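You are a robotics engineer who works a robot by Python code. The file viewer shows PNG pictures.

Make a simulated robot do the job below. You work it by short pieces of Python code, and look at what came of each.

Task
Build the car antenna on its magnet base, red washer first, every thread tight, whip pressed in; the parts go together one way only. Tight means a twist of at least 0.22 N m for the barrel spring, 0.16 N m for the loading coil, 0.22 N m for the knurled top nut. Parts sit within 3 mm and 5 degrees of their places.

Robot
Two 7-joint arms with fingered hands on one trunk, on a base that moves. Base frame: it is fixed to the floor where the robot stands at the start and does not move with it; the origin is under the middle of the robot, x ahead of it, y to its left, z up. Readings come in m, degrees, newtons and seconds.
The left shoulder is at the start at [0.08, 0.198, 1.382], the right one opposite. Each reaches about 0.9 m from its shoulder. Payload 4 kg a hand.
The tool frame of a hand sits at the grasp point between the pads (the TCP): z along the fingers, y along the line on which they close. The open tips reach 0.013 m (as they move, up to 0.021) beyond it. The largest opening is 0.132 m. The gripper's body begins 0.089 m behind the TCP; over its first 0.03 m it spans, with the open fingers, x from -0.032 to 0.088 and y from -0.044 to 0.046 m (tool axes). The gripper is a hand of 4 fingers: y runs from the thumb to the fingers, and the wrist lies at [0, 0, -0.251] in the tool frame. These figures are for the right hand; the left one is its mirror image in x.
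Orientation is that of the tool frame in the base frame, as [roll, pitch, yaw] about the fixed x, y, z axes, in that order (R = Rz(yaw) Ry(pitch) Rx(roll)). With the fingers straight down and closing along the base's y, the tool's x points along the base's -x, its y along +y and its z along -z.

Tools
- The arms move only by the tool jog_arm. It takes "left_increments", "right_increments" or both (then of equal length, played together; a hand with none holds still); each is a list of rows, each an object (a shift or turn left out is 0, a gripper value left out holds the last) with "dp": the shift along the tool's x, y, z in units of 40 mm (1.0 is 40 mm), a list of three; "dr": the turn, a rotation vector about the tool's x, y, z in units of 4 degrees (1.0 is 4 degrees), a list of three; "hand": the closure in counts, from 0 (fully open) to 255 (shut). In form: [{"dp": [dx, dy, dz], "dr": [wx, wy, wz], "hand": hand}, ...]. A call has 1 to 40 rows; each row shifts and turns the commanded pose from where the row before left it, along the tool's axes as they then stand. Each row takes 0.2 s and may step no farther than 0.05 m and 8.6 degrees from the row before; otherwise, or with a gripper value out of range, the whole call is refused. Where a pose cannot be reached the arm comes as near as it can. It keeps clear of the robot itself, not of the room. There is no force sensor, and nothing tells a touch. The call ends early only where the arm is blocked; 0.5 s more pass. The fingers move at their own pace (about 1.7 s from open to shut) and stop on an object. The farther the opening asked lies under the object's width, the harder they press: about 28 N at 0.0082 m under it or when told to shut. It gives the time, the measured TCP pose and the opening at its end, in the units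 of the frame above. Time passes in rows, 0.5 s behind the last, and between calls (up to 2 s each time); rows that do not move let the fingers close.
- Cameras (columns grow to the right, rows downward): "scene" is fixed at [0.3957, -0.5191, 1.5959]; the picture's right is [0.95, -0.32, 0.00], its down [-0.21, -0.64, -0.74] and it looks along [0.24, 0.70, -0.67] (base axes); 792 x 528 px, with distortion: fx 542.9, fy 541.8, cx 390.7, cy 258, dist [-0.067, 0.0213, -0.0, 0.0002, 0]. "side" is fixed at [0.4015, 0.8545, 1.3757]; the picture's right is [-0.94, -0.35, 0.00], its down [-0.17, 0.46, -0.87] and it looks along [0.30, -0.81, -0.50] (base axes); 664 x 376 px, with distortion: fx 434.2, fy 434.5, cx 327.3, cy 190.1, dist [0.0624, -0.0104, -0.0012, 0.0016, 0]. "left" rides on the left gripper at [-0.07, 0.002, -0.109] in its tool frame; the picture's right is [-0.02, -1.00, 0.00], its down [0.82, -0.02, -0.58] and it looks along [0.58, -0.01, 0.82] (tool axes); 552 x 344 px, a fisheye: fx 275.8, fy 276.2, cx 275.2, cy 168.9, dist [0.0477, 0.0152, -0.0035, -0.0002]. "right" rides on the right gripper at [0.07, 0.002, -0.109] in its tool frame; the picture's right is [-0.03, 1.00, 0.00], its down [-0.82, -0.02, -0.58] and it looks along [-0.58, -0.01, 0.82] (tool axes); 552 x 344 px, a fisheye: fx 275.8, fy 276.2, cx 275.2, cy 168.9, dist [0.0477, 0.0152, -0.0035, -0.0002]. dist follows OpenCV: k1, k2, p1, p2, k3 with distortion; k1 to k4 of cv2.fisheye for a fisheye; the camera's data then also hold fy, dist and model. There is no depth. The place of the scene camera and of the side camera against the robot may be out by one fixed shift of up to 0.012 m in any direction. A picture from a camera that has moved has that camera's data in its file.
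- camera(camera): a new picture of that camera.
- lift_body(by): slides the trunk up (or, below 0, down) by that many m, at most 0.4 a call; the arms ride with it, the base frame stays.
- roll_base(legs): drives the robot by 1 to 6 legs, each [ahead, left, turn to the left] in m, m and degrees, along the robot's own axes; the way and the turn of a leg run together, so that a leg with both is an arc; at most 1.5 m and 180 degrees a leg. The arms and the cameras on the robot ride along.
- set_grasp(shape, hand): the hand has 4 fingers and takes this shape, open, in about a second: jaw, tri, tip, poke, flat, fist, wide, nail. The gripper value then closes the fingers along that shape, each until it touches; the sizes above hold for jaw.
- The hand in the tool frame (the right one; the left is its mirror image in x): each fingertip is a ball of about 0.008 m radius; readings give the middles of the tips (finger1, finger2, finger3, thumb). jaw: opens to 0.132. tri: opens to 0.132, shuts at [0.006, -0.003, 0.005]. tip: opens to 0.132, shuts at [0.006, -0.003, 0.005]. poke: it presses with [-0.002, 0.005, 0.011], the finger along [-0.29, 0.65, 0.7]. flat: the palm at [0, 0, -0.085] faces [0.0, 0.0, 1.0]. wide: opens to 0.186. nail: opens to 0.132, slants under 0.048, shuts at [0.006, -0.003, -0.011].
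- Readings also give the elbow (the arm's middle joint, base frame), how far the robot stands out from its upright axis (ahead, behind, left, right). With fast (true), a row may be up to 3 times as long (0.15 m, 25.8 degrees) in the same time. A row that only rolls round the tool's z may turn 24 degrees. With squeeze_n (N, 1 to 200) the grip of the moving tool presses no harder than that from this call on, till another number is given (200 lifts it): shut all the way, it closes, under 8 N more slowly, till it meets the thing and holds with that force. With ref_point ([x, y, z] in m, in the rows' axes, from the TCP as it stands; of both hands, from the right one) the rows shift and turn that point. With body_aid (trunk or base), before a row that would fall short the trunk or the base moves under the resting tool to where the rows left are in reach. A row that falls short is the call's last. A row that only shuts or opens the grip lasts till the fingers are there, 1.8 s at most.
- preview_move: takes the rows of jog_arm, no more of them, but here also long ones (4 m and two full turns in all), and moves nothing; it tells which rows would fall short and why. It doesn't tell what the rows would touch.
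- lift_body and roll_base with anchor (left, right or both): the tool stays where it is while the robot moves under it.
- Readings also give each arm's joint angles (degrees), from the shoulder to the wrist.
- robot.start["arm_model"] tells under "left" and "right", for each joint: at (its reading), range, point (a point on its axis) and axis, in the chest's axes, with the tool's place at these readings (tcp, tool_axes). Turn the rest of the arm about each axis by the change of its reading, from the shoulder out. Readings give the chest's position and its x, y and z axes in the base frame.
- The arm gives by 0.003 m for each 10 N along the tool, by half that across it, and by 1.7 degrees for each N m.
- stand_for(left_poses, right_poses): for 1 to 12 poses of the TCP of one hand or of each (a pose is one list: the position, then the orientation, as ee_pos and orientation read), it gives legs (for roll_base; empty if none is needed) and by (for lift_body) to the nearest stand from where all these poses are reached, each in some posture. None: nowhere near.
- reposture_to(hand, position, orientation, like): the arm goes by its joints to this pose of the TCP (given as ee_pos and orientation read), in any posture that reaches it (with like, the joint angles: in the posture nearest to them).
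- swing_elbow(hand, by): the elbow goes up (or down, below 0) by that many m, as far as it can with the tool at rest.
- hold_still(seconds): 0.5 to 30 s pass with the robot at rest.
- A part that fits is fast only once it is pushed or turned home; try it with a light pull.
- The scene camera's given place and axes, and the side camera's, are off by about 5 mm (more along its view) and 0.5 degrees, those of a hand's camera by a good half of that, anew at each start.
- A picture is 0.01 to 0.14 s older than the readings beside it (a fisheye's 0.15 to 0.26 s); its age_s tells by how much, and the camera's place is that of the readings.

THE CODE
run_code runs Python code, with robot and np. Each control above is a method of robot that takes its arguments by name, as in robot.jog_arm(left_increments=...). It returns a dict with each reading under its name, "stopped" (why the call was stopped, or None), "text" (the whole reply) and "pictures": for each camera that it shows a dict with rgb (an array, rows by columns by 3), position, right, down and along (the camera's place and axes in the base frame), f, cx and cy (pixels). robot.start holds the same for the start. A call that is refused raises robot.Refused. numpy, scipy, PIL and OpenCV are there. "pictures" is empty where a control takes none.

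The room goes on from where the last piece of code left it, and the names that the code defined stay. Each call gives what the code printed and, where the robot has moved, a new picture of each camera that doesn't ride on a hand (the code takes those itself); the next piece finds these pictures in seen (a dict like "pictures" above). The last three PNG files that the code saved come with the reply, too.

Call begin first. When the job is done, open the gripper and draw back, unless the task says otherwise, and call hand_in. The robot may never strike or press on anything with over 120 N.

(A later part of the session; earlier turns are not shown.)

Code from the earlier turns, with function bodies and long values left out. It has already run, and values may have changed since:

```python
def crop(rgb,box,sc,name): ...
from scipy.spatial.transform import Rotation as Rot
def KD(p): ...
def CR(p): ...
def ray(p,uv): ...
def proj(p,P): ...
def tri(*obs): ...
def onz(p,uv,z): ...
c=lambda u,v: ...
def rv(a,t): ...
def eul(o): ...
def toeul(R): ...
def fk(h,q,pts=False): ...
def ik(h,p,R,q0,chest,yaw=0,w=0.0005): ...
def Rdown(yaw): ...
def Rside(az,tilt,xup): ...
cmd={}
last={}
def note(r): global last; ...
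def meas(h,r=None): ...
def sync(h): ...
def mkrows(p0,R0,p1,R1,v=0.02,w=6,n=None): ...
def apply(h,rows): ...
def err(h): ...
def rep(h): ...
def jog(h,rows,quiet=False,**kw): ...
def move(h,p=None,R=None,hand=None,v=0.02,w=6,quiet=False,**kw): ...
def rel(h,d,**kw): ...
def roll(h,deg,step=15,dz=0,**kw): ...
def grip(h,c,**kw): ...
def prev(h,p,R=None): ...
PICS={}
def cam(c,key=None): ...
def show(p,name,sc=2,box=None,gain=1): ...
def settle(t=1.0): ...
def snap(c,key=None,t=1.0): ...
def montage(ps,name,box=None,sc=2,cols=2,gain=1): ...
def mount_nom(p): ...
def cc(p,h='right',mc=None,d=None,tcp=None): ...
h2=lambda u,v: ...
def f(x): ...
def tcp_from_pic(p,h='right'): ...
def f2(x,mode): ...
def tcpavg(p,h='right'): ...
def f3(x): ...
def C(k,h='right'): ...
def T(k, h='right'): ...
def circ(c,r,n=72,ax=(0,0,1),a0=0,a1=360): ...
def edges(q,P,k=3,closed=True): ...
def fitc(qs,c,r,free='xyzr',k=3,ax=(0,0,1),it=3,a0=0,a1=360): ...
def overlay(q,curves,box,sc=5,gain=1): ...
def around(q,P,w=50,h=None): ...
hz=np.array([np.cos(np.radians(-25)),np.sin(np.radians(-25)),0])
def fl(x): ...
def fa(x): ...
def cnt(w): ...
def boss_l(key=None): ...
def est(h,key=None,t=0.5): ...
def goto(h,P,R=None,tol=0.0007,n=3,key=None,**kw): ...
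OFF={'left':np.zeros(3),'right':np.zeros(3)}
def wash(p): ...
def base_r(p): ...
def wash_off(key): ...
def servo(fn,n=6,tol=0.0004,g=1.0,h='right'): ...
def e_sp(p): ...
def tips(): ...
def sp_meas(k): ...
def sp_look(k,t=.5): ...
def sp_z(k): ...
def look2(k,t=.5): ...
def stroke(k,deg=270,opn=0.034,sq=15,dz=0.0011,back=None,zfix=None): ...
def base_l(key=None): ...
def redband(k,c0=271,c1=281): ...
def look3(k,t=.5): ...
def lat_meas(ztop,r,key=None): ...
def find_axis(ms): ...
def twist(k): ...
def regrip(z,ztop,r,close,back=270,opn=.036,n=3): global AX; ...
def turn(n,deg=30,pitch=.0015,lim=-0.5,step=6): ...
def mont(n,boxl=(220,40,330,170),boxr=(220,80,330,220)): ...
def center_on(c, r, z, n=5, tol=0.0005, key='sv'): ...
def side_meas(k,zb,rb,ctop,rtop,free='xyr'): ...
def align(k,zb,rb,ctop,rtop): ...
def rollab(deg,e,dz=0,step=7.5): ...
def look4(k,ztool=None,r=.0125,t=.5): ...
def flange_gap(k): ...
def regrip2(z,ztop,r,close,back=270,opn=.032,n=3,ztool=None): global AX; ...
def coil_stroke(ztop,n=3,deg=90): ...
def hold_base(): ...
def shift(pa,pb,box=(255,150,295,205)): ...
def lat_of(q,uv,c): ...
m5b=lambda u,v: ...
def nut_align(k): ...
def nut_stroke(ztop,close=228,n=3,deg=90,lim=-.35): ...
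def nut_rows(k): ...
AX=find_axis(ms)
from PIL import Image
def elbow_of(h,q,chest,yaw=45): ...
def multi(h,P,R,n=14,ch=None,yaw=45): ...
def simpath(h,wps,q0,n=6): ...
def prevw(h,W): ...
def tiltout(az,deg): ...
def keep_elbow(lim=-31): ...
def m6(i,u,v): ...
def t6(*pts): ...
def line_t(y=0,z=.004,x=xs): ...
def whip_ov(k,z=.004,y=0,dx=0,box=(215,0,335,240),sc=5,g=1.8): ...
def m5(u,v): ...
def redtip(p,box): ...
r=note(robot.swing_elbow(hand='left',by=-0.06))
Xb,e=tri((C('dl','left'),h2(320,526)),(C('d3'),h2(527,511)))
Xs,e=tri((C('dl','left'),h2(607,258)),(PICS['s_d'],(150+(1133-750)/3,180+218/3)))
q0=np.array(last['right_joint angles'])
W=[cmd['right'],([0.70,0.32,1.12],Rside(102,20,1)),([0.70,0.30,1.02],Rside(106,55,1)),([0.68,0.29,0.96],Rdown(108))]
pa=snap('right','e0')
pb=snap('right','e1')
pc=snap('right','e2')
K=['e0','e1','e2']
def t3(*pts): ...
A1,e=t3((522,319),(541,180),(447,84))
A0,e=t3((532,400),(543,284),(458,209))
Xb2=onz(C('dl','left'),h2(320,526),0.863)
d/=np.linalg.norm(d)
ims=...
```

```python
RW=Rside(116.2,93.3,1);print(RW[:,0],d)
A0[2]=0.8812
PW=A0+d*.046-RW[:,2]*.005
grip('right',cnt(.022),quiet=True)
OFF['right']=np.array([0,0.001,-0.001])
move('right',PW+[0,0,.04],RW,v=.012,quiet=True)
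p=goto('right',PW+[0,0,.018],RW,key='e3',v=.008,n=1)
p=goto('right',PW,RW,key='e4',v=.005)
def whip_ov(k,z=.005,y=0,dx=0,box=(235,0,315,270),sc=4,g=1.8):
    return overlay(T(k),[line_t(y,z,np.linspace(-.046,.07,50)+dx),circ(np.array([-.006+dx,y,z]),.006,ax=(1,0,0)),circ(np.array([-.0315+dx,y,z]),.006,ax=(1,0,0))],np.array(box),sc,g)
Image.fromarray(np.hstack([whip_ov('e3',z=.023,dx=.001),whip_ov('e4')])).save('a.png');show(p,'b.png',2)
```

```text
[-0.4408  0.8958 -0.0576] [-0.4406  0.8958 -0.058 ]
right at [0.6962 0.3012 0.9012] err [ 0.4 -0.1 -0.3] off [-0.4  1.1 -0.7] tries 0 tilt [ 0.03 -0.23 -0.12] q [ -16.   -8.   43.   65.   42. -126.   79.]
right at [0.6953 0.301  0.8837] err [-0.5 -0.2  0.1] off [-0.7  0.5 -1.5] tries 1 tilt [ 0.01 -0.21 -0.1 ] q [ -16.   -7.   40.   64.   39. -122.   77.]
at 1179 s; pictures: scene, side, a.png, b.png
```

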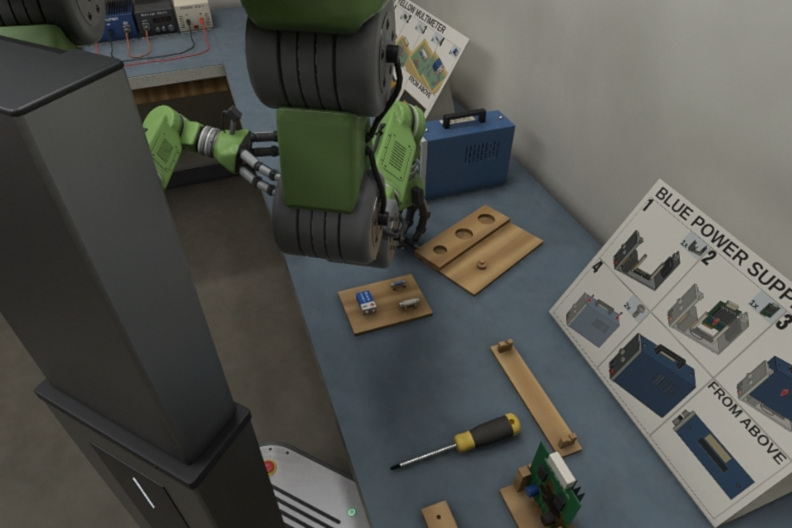

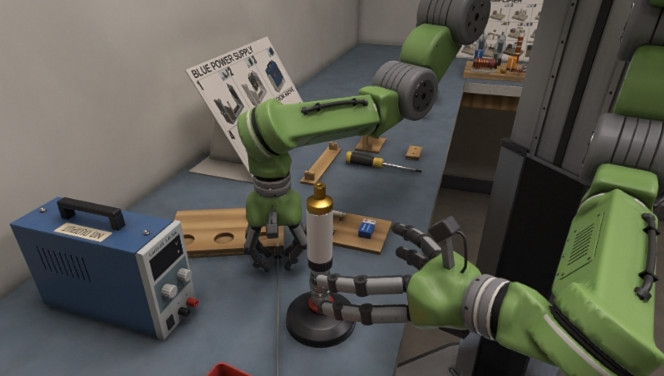

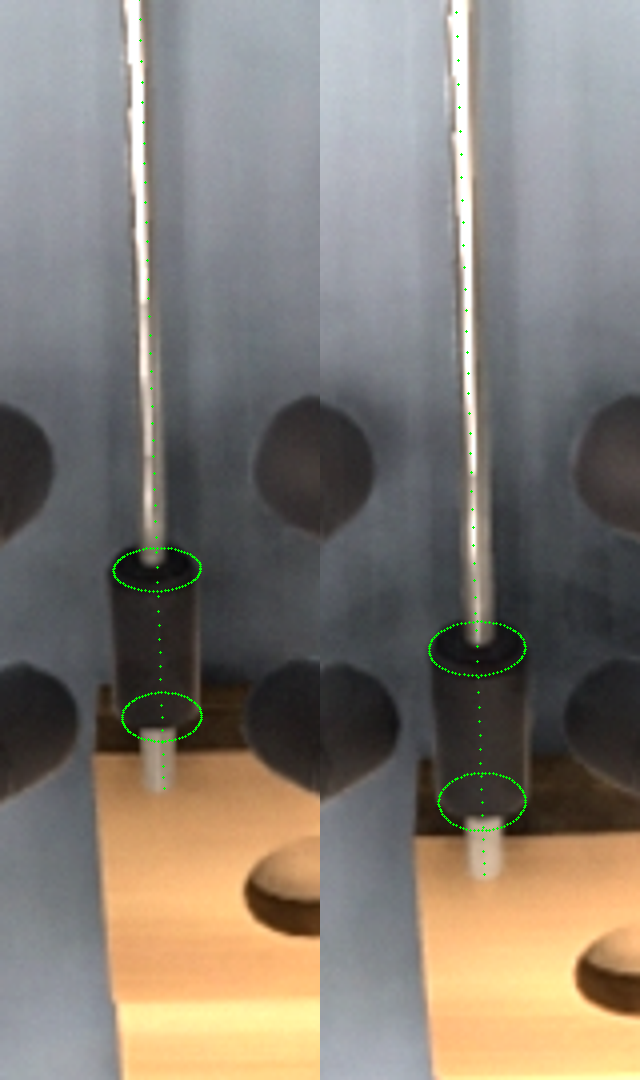

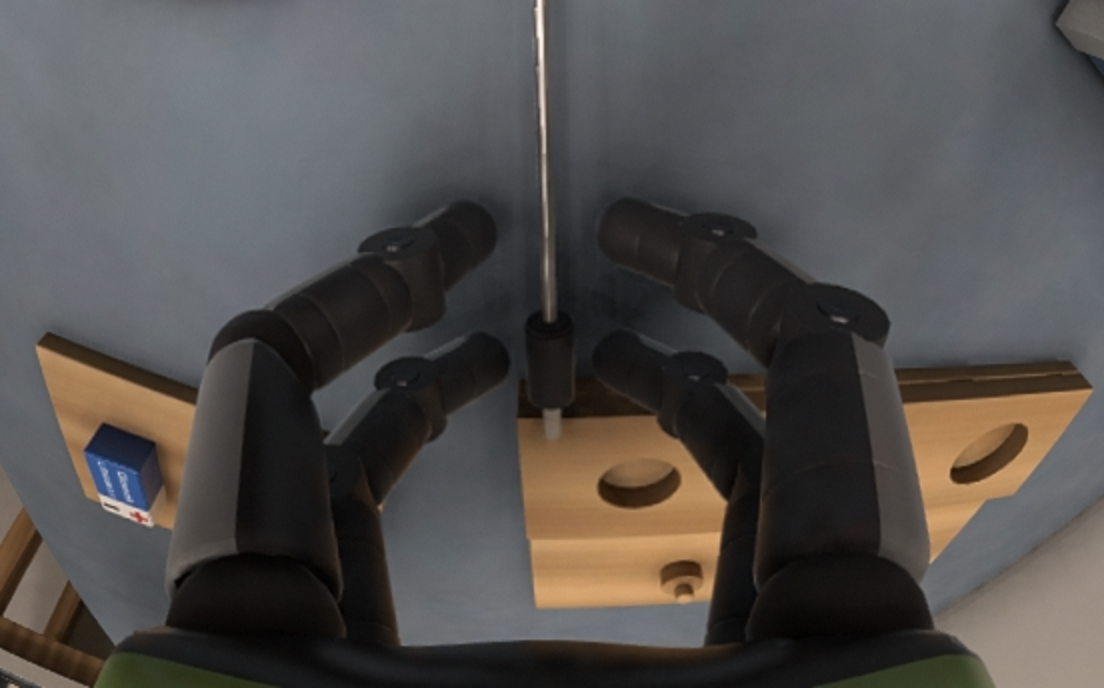

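```python
def tipsyz(): return (np.array(last['right_fingertips'])[:,1:]*1000).round(1).tolist()
def watch(n,t=.5,pre='m'):
    for j in range(n):
        settle(t);print('%.1f'%last['time_s'],tipsyz(),last['right_width'])
grip('right',cnt(.006),quiet=True);print(cnt(.006),tipsyz(),last['right_width'])
ims=[]
for j in range(4):
    watch(3);cam('right','f%d'%j);ims.append(whip_ov('f%d'%j))
Image.fromarray(np.hstack(ims)).save('a.png')
```

```text
242 [[7.9, 1.8], [12.0, 4.6], [-11.7, 4.5], [-5.9, 2.2]] 0.0099
1180.5 [[7.9, 1.8], [12.0, 4.6], [-11.7, 4.5], [-5.9, 2.2]] 0.0099
1181.0 [[7.9, 1.8], [12.0, 4.6], [-12.3, 4.7], [-5.9, 2.2]] 0.0095
1181.5 [[7.9, 1.8], [12.0, 4.6], [-12.3, 4.7], [-8.5, 3.2]] 0.0094
1182.1 [[7.9, 1.8], [12.0, 4.6], [-12.3, 4.7], [-8.5, 3.2]] 0.0095
1182.6 [[7.9, 1.8], [12.0, 4.6], [-10.3, 3.5], [-7.0, 3.1]] 0.0097
1183.1 [[7.9, 1.8], [12.0, 4.6], [-10.3, 3.5], [-7.0, 3.1]] 0.0096
1183.6 [[7.9, 1.8], [12.0, 4.6], [-10.3, 3.5], [-7.0, 3.1]] 0.0096
1184.1 [[7.9, 1.8], [12.0, 4.6], [-10.3, 3.5], [-7.0, 3.1]] 0.0096
1184.6 [[7.9, 1.8], [12.0, 4.6], [-12.2, 4.7], [-7.0, 3.1]] 0.0092
1185.1 [[7.9, 1.8], [12.0, 4.6], [-10.2, 4.6], [-7.9, 3.1]] 0.0099
1185.6 [[7.9, 1.8], [12.0, 4.6], [-10.2, 4.6], [-6.6, 3.2]] 0.0099
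1186.1 [[7.9, 1.8], [12.0, 4.6], [-10.2, 4.6], [-6.6, 3.2]] 0.0098
at 1186 s; pictures: scene, side, a.png
```

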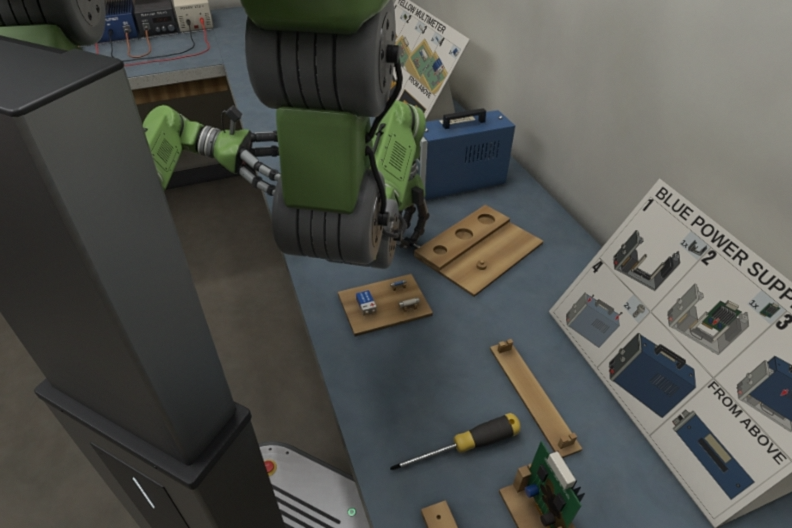

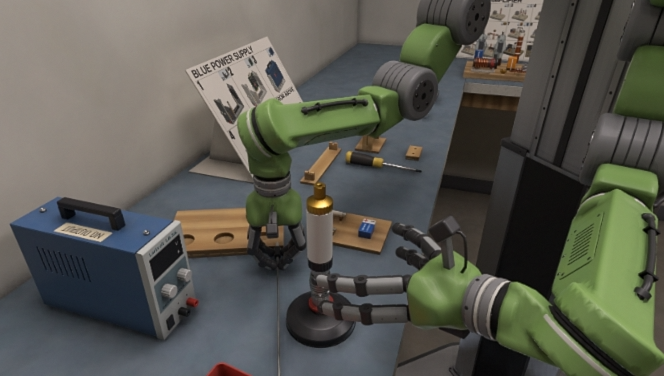

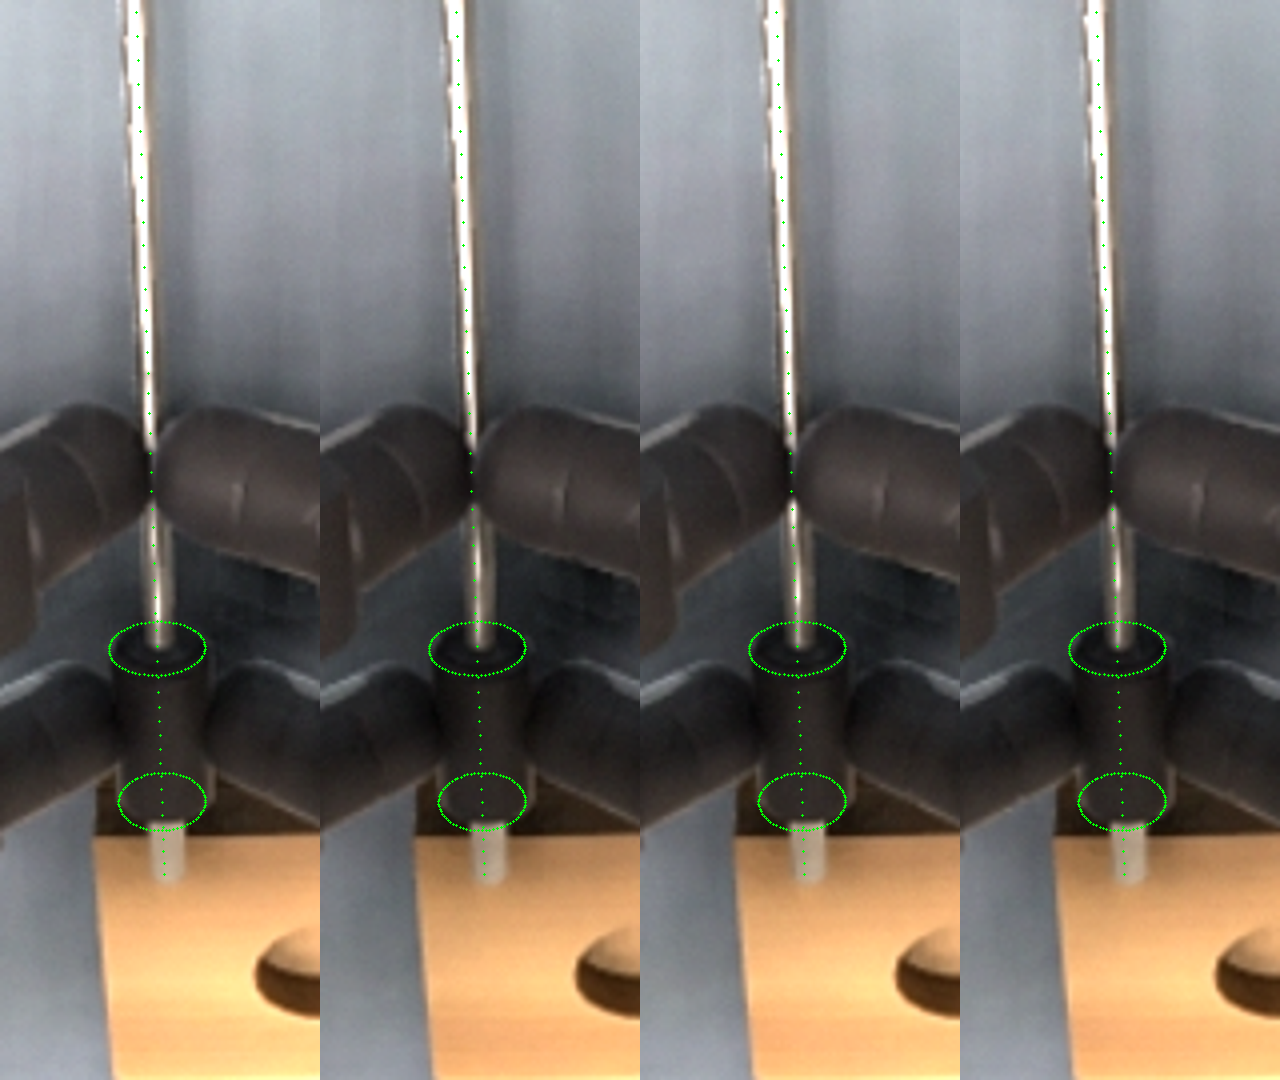

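```python
BOX={'UL':(212,100,256,135),'UR':(292,100,338,135),'LL':(220,170,256,200),'LR':(295,170,332,200),'slv':(265,150,285,172)}
def track(p0,p):
    return ' '.join('%s(%.2f,%.2f)'%((k,)+tuple(shift(p0,p,b)[0])) for k,b in BOX.items())
pl0=cam('left','l_a');show(pl0,'b.png',2)
def ball_l(p): return redtip(p,(140,215,200,260))
for j in range(1,4): print(track(PICS['f0'],PICS['f%d'%j]))
rel('right',[0,0,.007],v=.002,quiet=True)
for j in range(10):
    p=snap('right','g%d'%j,.5);print('%.1f'%last['time_s'],track(PICS['f0'],p),last['right_width'])
pl1=cam('left','l_b');montage([pl0,pl1],'c.png',(120,130,320,280),4)
Image.fromarray(np.hstack([whip_ov(k) for k in ['f3','g0','g9']])).save('a.png')
```

```text
UL(0.50,0.50) UR(0.00,0.25) LL(1.25,-0.50) LR(0.00,-0.25) slv(0.25,1.25)
UL(0.00,0.25) UR(0.25,0.25) LL(-0.50,0.25) LR(0.00,0.00) slv(0.25,0.50)
UL(0.50,0.50) UR(0.25,0.25) LL(0.00,0.50) LR(0.00,0.00) slv(0.00,0.25)
1187.9 UL(0.00,0.00) UR(-0.50,0.25) LL(3.75,-2.00) LR(-0.25,0.00) slv(0.00,0.25) 0.01
1188.4 UL(-0.50,0.50) UR(-0.75,0.25) LL(0.50,-0.25) LR(0.00,0.25) slv(0.25,0.25) 0.0101
1188.9 UL(0.75,-0.25) UR(-0.25,0.25) LL(-0.25,-0.25) LR(-0.25,0.00) slv(0.00,-0.25) 0.01
1189.4 UL(0.00,0.00) UR(0.00,0.25) LL(0.25,-0.25) LR(0.75,0.50) slv(0.00,0.50) 0.0093
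1189.9 UL(-0.25,0.25) UR(-0.25,0.00) LL(-0.50,0.25) LR(0.00,0.00) slv(0.25,0.00) 0.0094
1190.4 UL(0.00,0.00) UR(-0.25,0.00) LL(-0.50,-0.25) LR(0.00,0.00) slv(0.00,0.50) 0.0094
1190.9 UL(0.00,0.00) UR(0.00,0.00) LL(-0.50,0.00) LR(1.25,0.75) slv(0.00,-0.25) 0.0094
1191.4 UL(-0.25,-0.25) UR(-0.50,0.00) LL(0.75,-0.50) LR(1.00,0.50) slv(0.00,0.50) 0.0094
1192.0 UL(-0.75,0.25) UR(-0.50,0.00) LL(1.75,-1.00) LR(1.00,0.50) slv(0.00,0.25) 0.0094
1192.5 UL(0.00,-0.25) UR(-0.25,0.25) LL(-0.50,0.25) LR(0.50,0.25) slv(0.00,0.25) 0.0094
at 1192 s; pictures: scene, side, b.png, c.png, a.png
```

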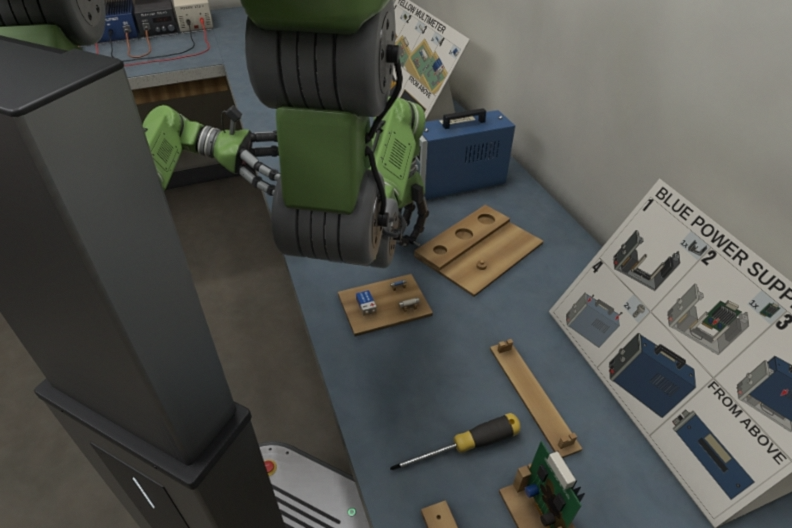

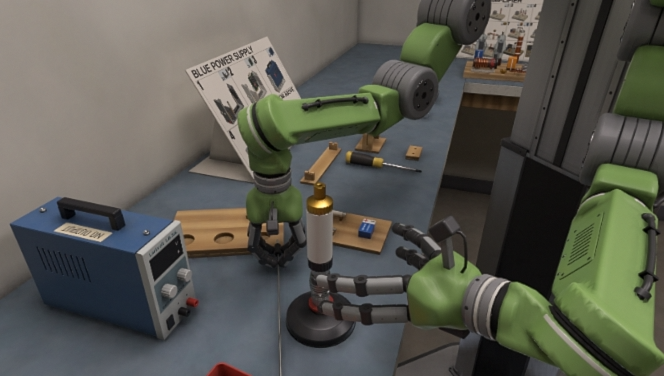

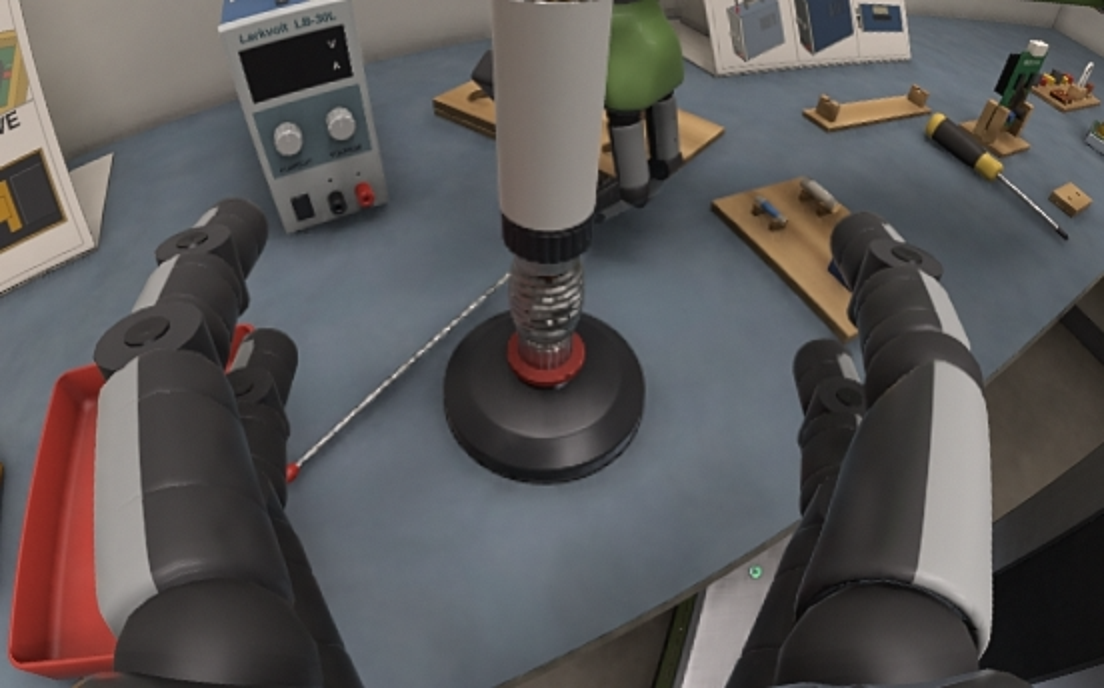

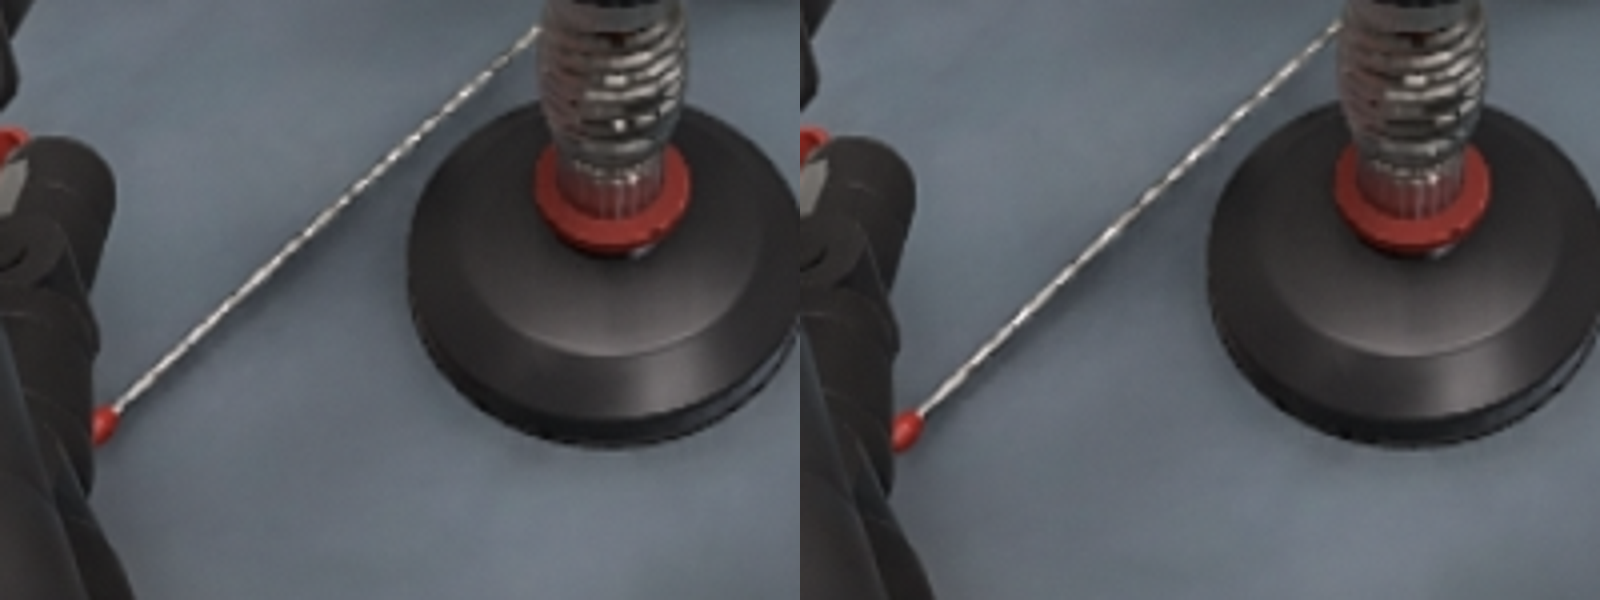

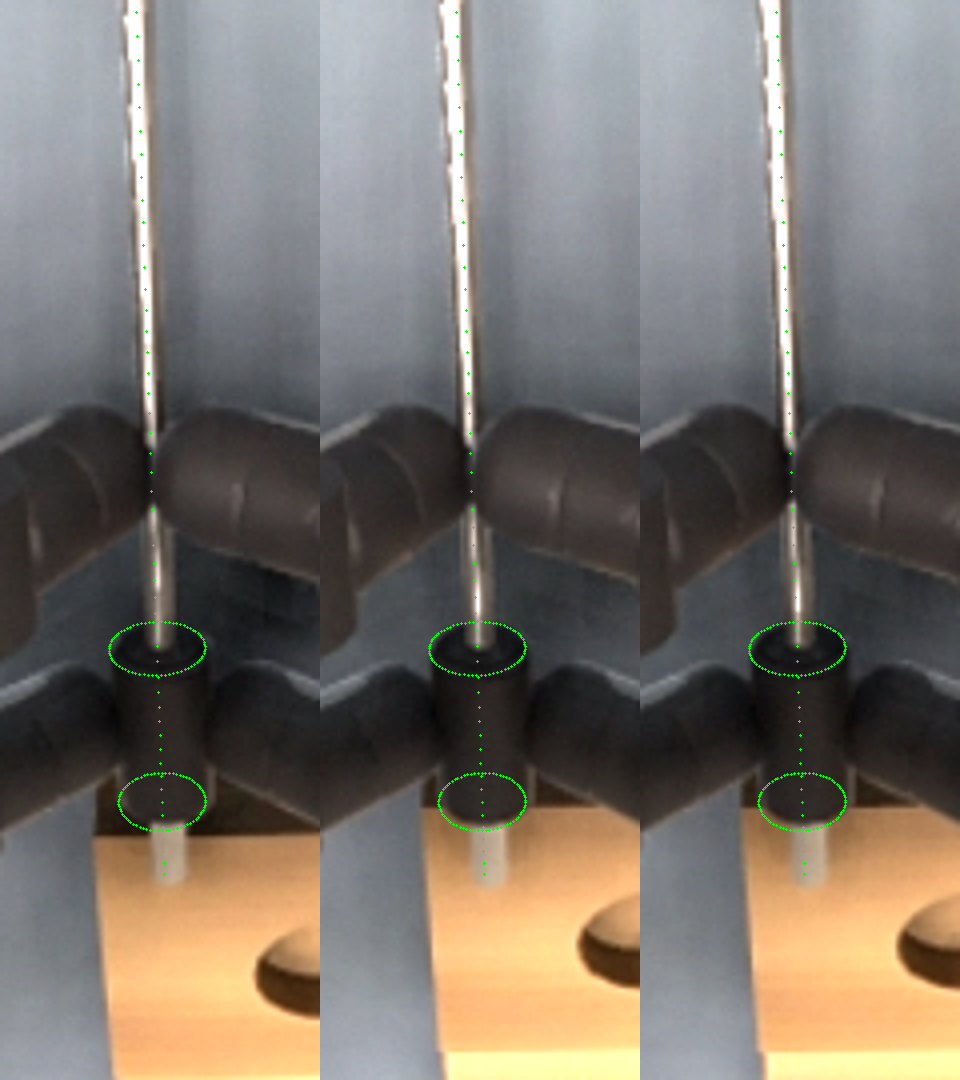

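```python
rel('right',[0,0,-.007],v=.002,quiet=True);settle(.5)
grip('right',cnt(.022),quiet=True);p=snap('right','h0',.5)
PW2=A0+d*.069-RW[:,2]*.005
p=goto('right',PW2,RW,key='h1',v=.005)
Image.fromarray(np.hstack([whip_ov('h0'),whip_ov('h1',dx=-.023)])).save('a.png')
```

```text
right at [0.6863 0.3221 0.8815] err [ 0.7  0.3 -0.7] off [-0.3  1.3 -1.3] tries 2 tilt [ 0.04 -0.21 -0.11] q [ -19.   -4.   39.   60.   38. -120.   78.]
at 1200 s; pictures: scene, side, a.png
```

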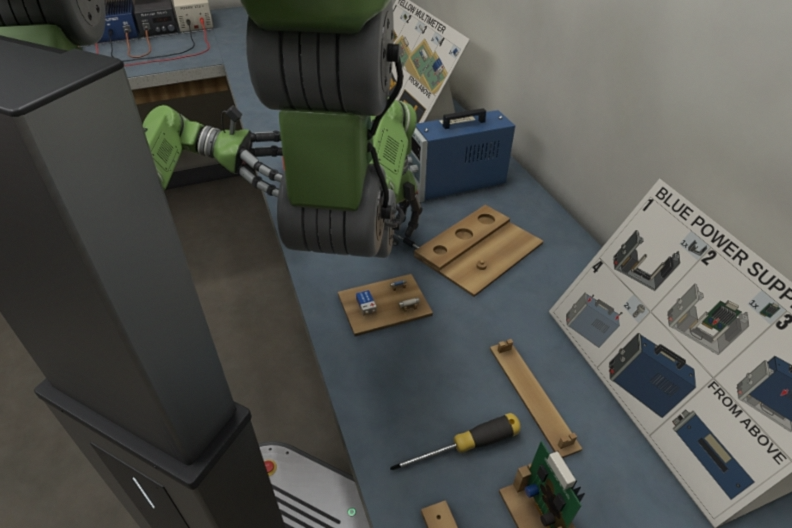

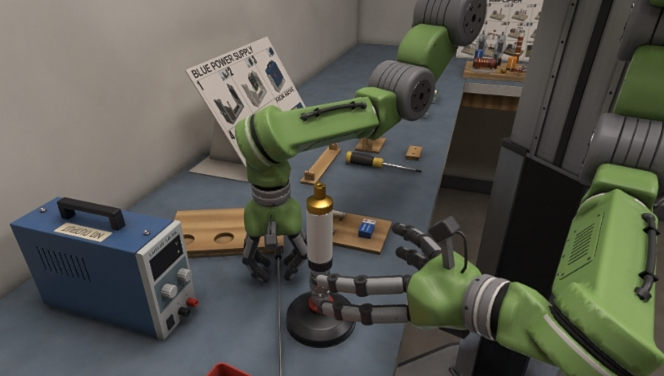

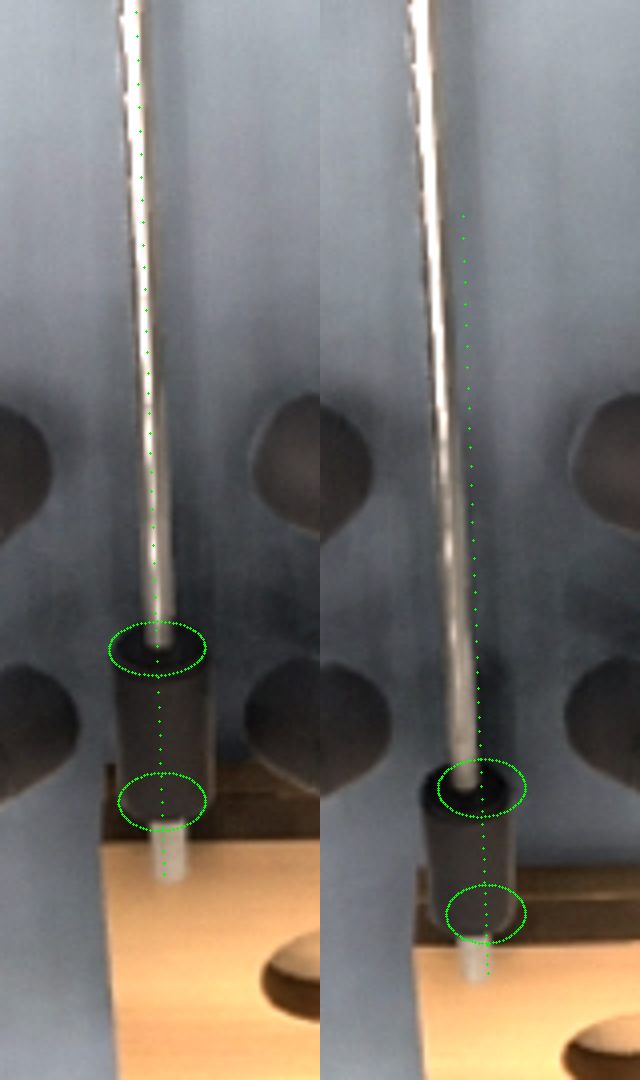

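```python
RW=RW@Rot.from_euler('z',-0.8,degrees=True).as_matrix()
move('right',cmd['right'][0]+RW[:,1]*-.0027+np.array([0,0,.0005]),RW,v=.002,quiet=True)
p=snap('right','h2',1);print(tcpavg(p)[0],PW2)
Image.fromarray(np.hstack([whip_ov('h1',dx=-.023),whip_ov('h2',dx=-.023)])).save('a.png')
```

```text
[0.6842 0.323  0.8819] [0.6856 0.3218 0.8822]
at 1202 s; pictures: scene, side, a.png
```

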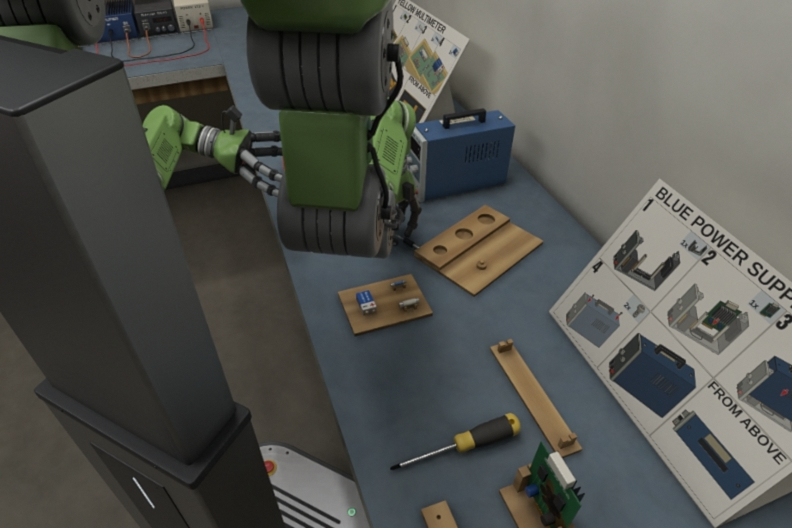

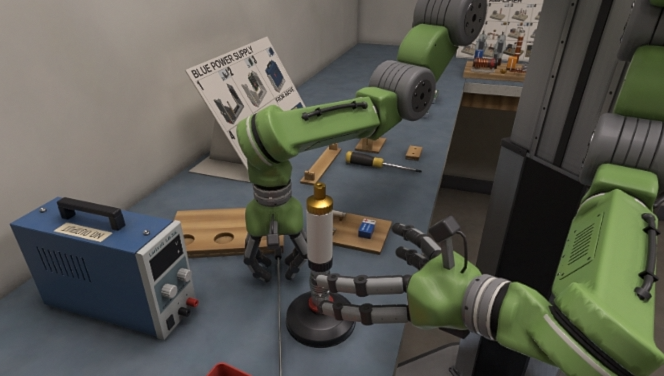

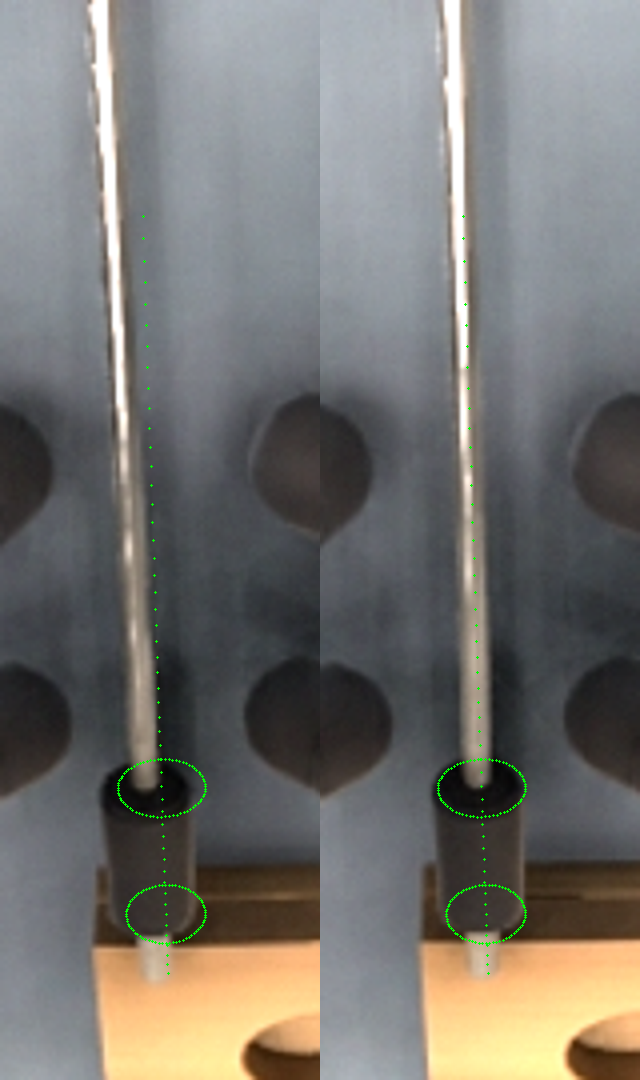

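```python
grip('right',255,squeeze_n=5,quiet=True);p0=snap('right','i0',1.5);print(tipsyz(),last['right_width'])
BOX={'UL':(212,100,256,135),'UR':(292,100,338,135),'LL':(220,170,256,200),'LR':(295,170,332,200),'slv':(265,192,285,232)}
pl0=cam('left','l_a')
for j in range(4):
    p=snap('right','i1',.5);print('%.1f'%last['time_s'],track(p0,p),last['right_width'])
rel('right',[0,0,.007],v=.002,quiet=True)
for j in range(16):
    p=snap('right','j%d'%j,.5);print('%.1f'%last['time_s'],track(p0,p),last['right_width'])
print(tipsyz())
pl1=cam('left','l_b');montage([pl0,pl1],'c.png',(120,130,320,280),4)
Image.fromarray(np.hstack([whip_ov(k,dx=-.023) for k in ['i0','j0','j15']])).save('a.png')
```

```text
[[7.3, 4.1], [5.9, 5.3], [-9.3, 5.1], [-8.0, 4.9]] 0.0003
1205.6 UL(0.25,0.00) UR(-0.50,0.00) LL(0.00,-0.25) LR(-1.00,-0.25) slv(0.00,0.00) 0.0003
1206.1 UL(0.00,0.25) UR(-0.50,0.00) LL(0.00,0.00) LR(-0.25,0.00) slv(0.25,0.00) 0.0003
1206.6 UL(0.50,0.00) UR(-0.50,0.00) LL(-0.50,0.00) LR(0.00,0.00) slv(0.25,-0.25) 0.0003
1207.2 UL(0.25,0.00) UR(0.00,0.00) LL(0.00,0.00) LR(-0.25,0.00) slv(0.25,0.25) 0.0003
1208.8 UL(0.25,-0.25) UR(-0.75,0.00) LL(0.25,0.00) LR(-0.25,0.25) slv(0.25,-0.25) 0.0003
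1209.3 UL(0.25,-0.25) UR(-0.25,0.00) LL(0.75,0.00) LR(-0.25,0.00) slv(0.50,0.75) 0.0003
1209.8 UL(0.25,-0.25) UR(-0.75,0.00) LL(1.00,-0.25) LR(0.00,0.00) slv(0.25,0.25) 0.0003
1210.3 UL(0.25,-0.25) UR(-0.25,0.00) LL(-0.50,0.25) LR(0.00,0.25) slv(0.75,-0.25) 0.0003
1210.9 UL(0.00,-0.25) UR(-0.50,0.00) LL(0.25,0.25) LR(-1.00,0.00) slv(0.50,0.00) 0.0003
1211.4 UL(0.75,-0.50) UR(-1.50,-0.25) LL(-1.25,0.75) LR(-0.50,0.25) slv(0.50,0.25) 0.0003
1211.9 UL(0.25,0.00) UR(-0.75,-0.25) LL(0.00,0.25) LR(0.00,0.25) slv(0.50,0.75) 0.0003
1212.4 UL(-0.25,0.00) UR(-0.75,-0.25) LL(1.75,-0.75) LR(0.00,0.25) slv(1.25,-1.25) 0.0003
1212.9 UL(0.25,-0.25) UR(-0.25,0.00) LL(0.50,0.00) LR(0.00,0.00) slv(0.50,0.00) 0.0003
1213.4 UL(0.25,0.00) UR(-0.50,0.00) LL(0.75,-0.25) LR(-0.50,-0.25) slv(0.50,0.00) 0.0003
1213.9 UL(-0.25,0.00) UR(-0.25,0.00) LL(-0.25,0.25) LR(0.00,-0.25) slv(0.50,0.75) 0.0003
1214.4 UL(0.25,-0.25) UR(-0.75,0.00) LL(0.50,0.00) LR(0.00,0.00) slv(0.50,-0.25) 0.0003
1214.9 UL(0.50,-0.25) UR(-0.50,0.00) LL(-0.25,0.50) LR(-0.50,-0.25) slv(0.50,0.50) 0.0003
1215.5 UL(0.25,-0.25) UR(-0.25,0.25) LL(-0.25,0.50) LR(-0.75,0.00) slv(0.50,-0.50) 0.0003
1216.0 UL(0.00,-0.25) UR(-0.75,0.00) LL(0.75,-0.25) LR(0.00,0.25) slv(0.50,0.25) 0.0003
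1216.5 UL(0.75,-0.50) UR(-0.25,0.00) LL(0.00,0.75) LR(-0.75,-0.25) slv(0.50,0.50) 0.0003
[[6.2, 5.8], [5.9, 5.3], [-9.3, 5.1], [-9.2, 4.9]]
at 1216 s; pictures: scene, side, c.png, a.png
```

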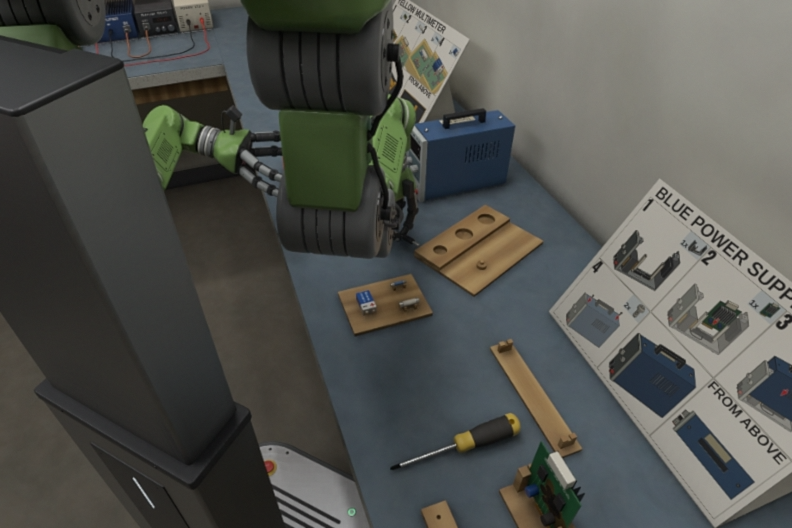

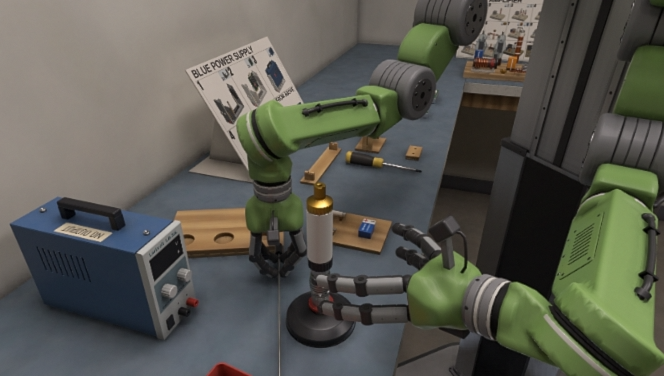

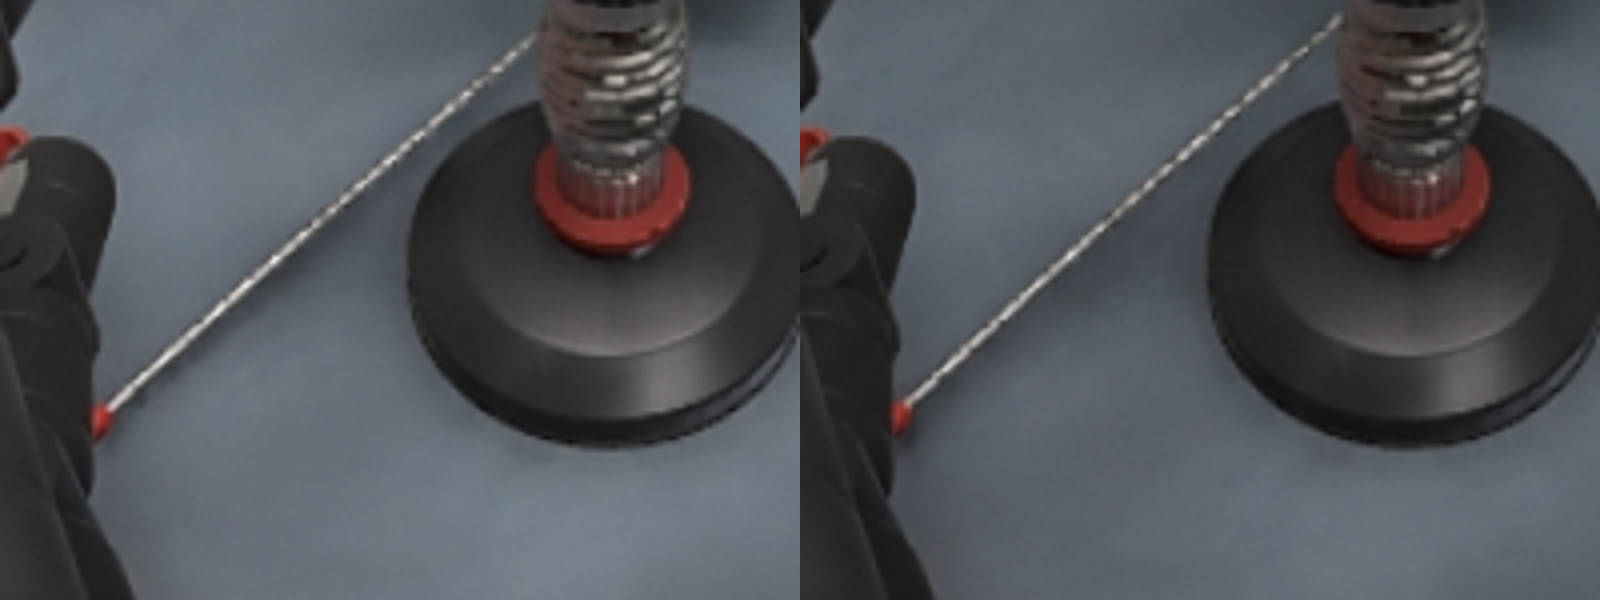

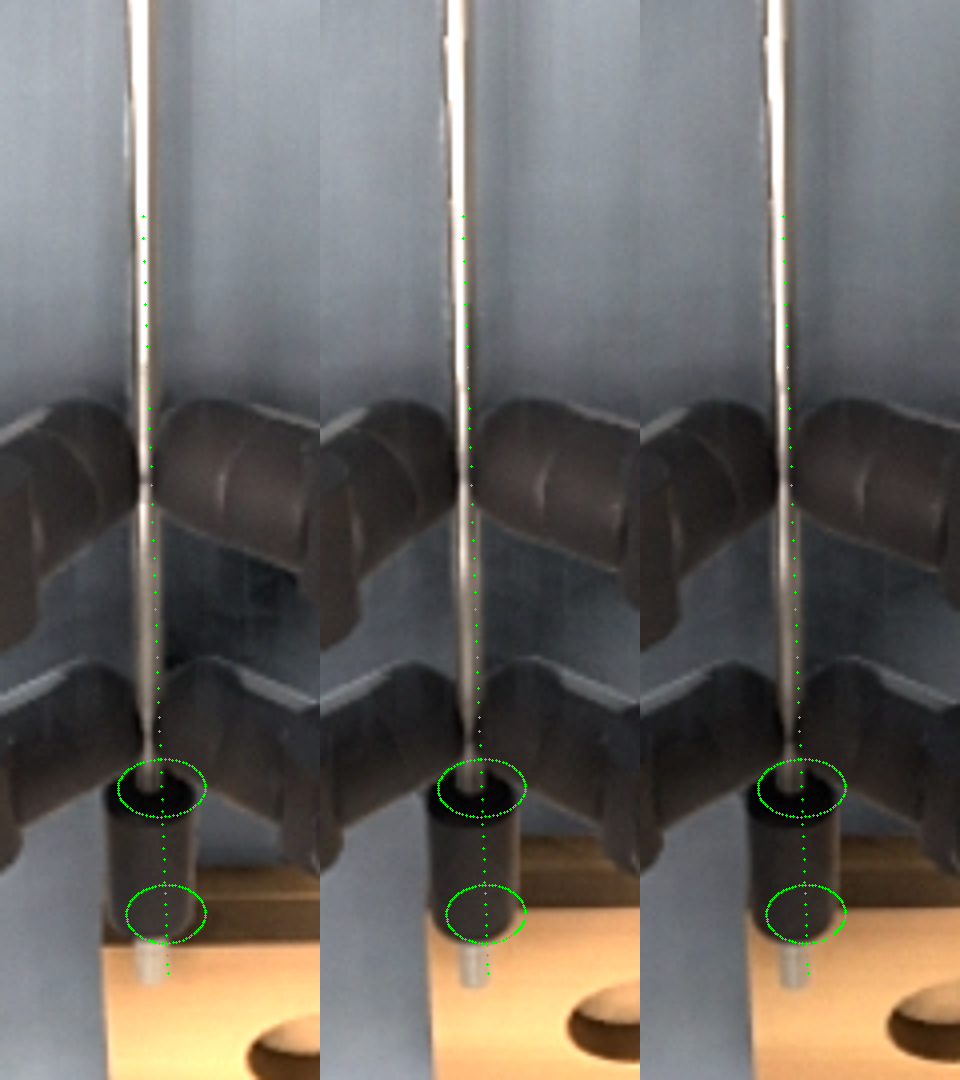

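```python
B0=dict(BOX);BOX['slv']=(265,158,285,228)
for k in ['v81','v82','v83','v90','v91','v92','c0','c1','c2','c3','d0','d1','d2']: print(k,track(PICS['v80'],PICS[k]))
print('237',track(PICS['v51'],PICS['v52']),track(PICS['v51'],PICS['v6']))
print('free',track(PICS['h1'],PICS['h2']))
BOX=B0
montage([PICS[k] for k in ['v80','v92','c0','c1','c2','c3','d0','d1','d2']],'a.png',(205,90,345,235),3.5,cols=3,gain=1.7)
```

```text
v81 UL(0.00,0.00) UR(0.00,0.00) LL(0.50,-0.25) LR(0.25,-0.25) slv(0.00,0.00)
v82 UL(0.00,0.00) UR(0.00,0.00) LL(0.25,0.00) LR(0.25,-0.25) slv(0.25,0.00)
v83 UL(0.00,0.00) UR(0.00,0.00) LL(0.00,0.00) LR(0.25,-0.25) slv(0.25,0.00)
v90 UL(3.25,-1.00) UR(-1.00,-0.75) LL(0.75,0.00) LR(2.00,-0.50) slv(0.50,0.25)
v91 UL(3.50,-1.25) UR(-1.00,-0.75) LL(1.25,0.00) LR(1.50,-0.75) slv(0.50,0.25)
v92 UL(3.25,-1.25) UR(-1.00,-0.75) LL(0.50,0.25) LR(1.00,-1.25) slv(0.25,0.50)
c0 UL(8.00,-5.50) UR(-8.00,-3.25) LL(4.00,-0.75) LR(8.00,-1.00) slv(1.50,0.25)
c1 UL(8.00,-8.00) UR(-8.00,-6.75) LL(8.00,-8.00) LR(6.00,2.00) slv(-6.00,-8.00)
c2 UL(8.00,2.50) UR(-8.00,-0.75) LL(-8.00,6.00) LR(1.00,-8.00) slv(8.00,-2.00)
c3 UL(8.00,-8.00) UR(8.00,-7.00) LL(4.50,-1.00) LR(3.75,-8.00) slv(1.25,0.25)
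d0 UL(0.00,8.00) UR(1.25,8.00) LL(-5.00,4.00) LR(-8.00,8.00) slv(-8.00,-5.00)
d1 UL(8.00,4.00) UR(8.00,-4.75) LL(4.75,-0.25) LR(-2.50,-3.50) slv(1.00,1.25)
d2 UL(8.00,-5.00) UR(-6.25,0.25) LL(-8.00,-8.00) LR(1.00,-8.00) slv(-8.00,-5.00)
237 UL(0.00,0.00) UR(-0.25,0.00) LL(0.00,-0.25) LR(-0.75,-0.75) slv(-0.25,-0.25) UL(0.25,0.00) UR(-0.25,-0.25) LL(0.75,-0.50) LR(-0.75,-0.75) slv(0.00,0.00)
free UL(-0.25,0.75) UR(0.00,-0.25) LL(0.00,-0.25) LR(1.00,0.75) slv(3.25,-1.00)
at 1216 s; pictures: a.png
```

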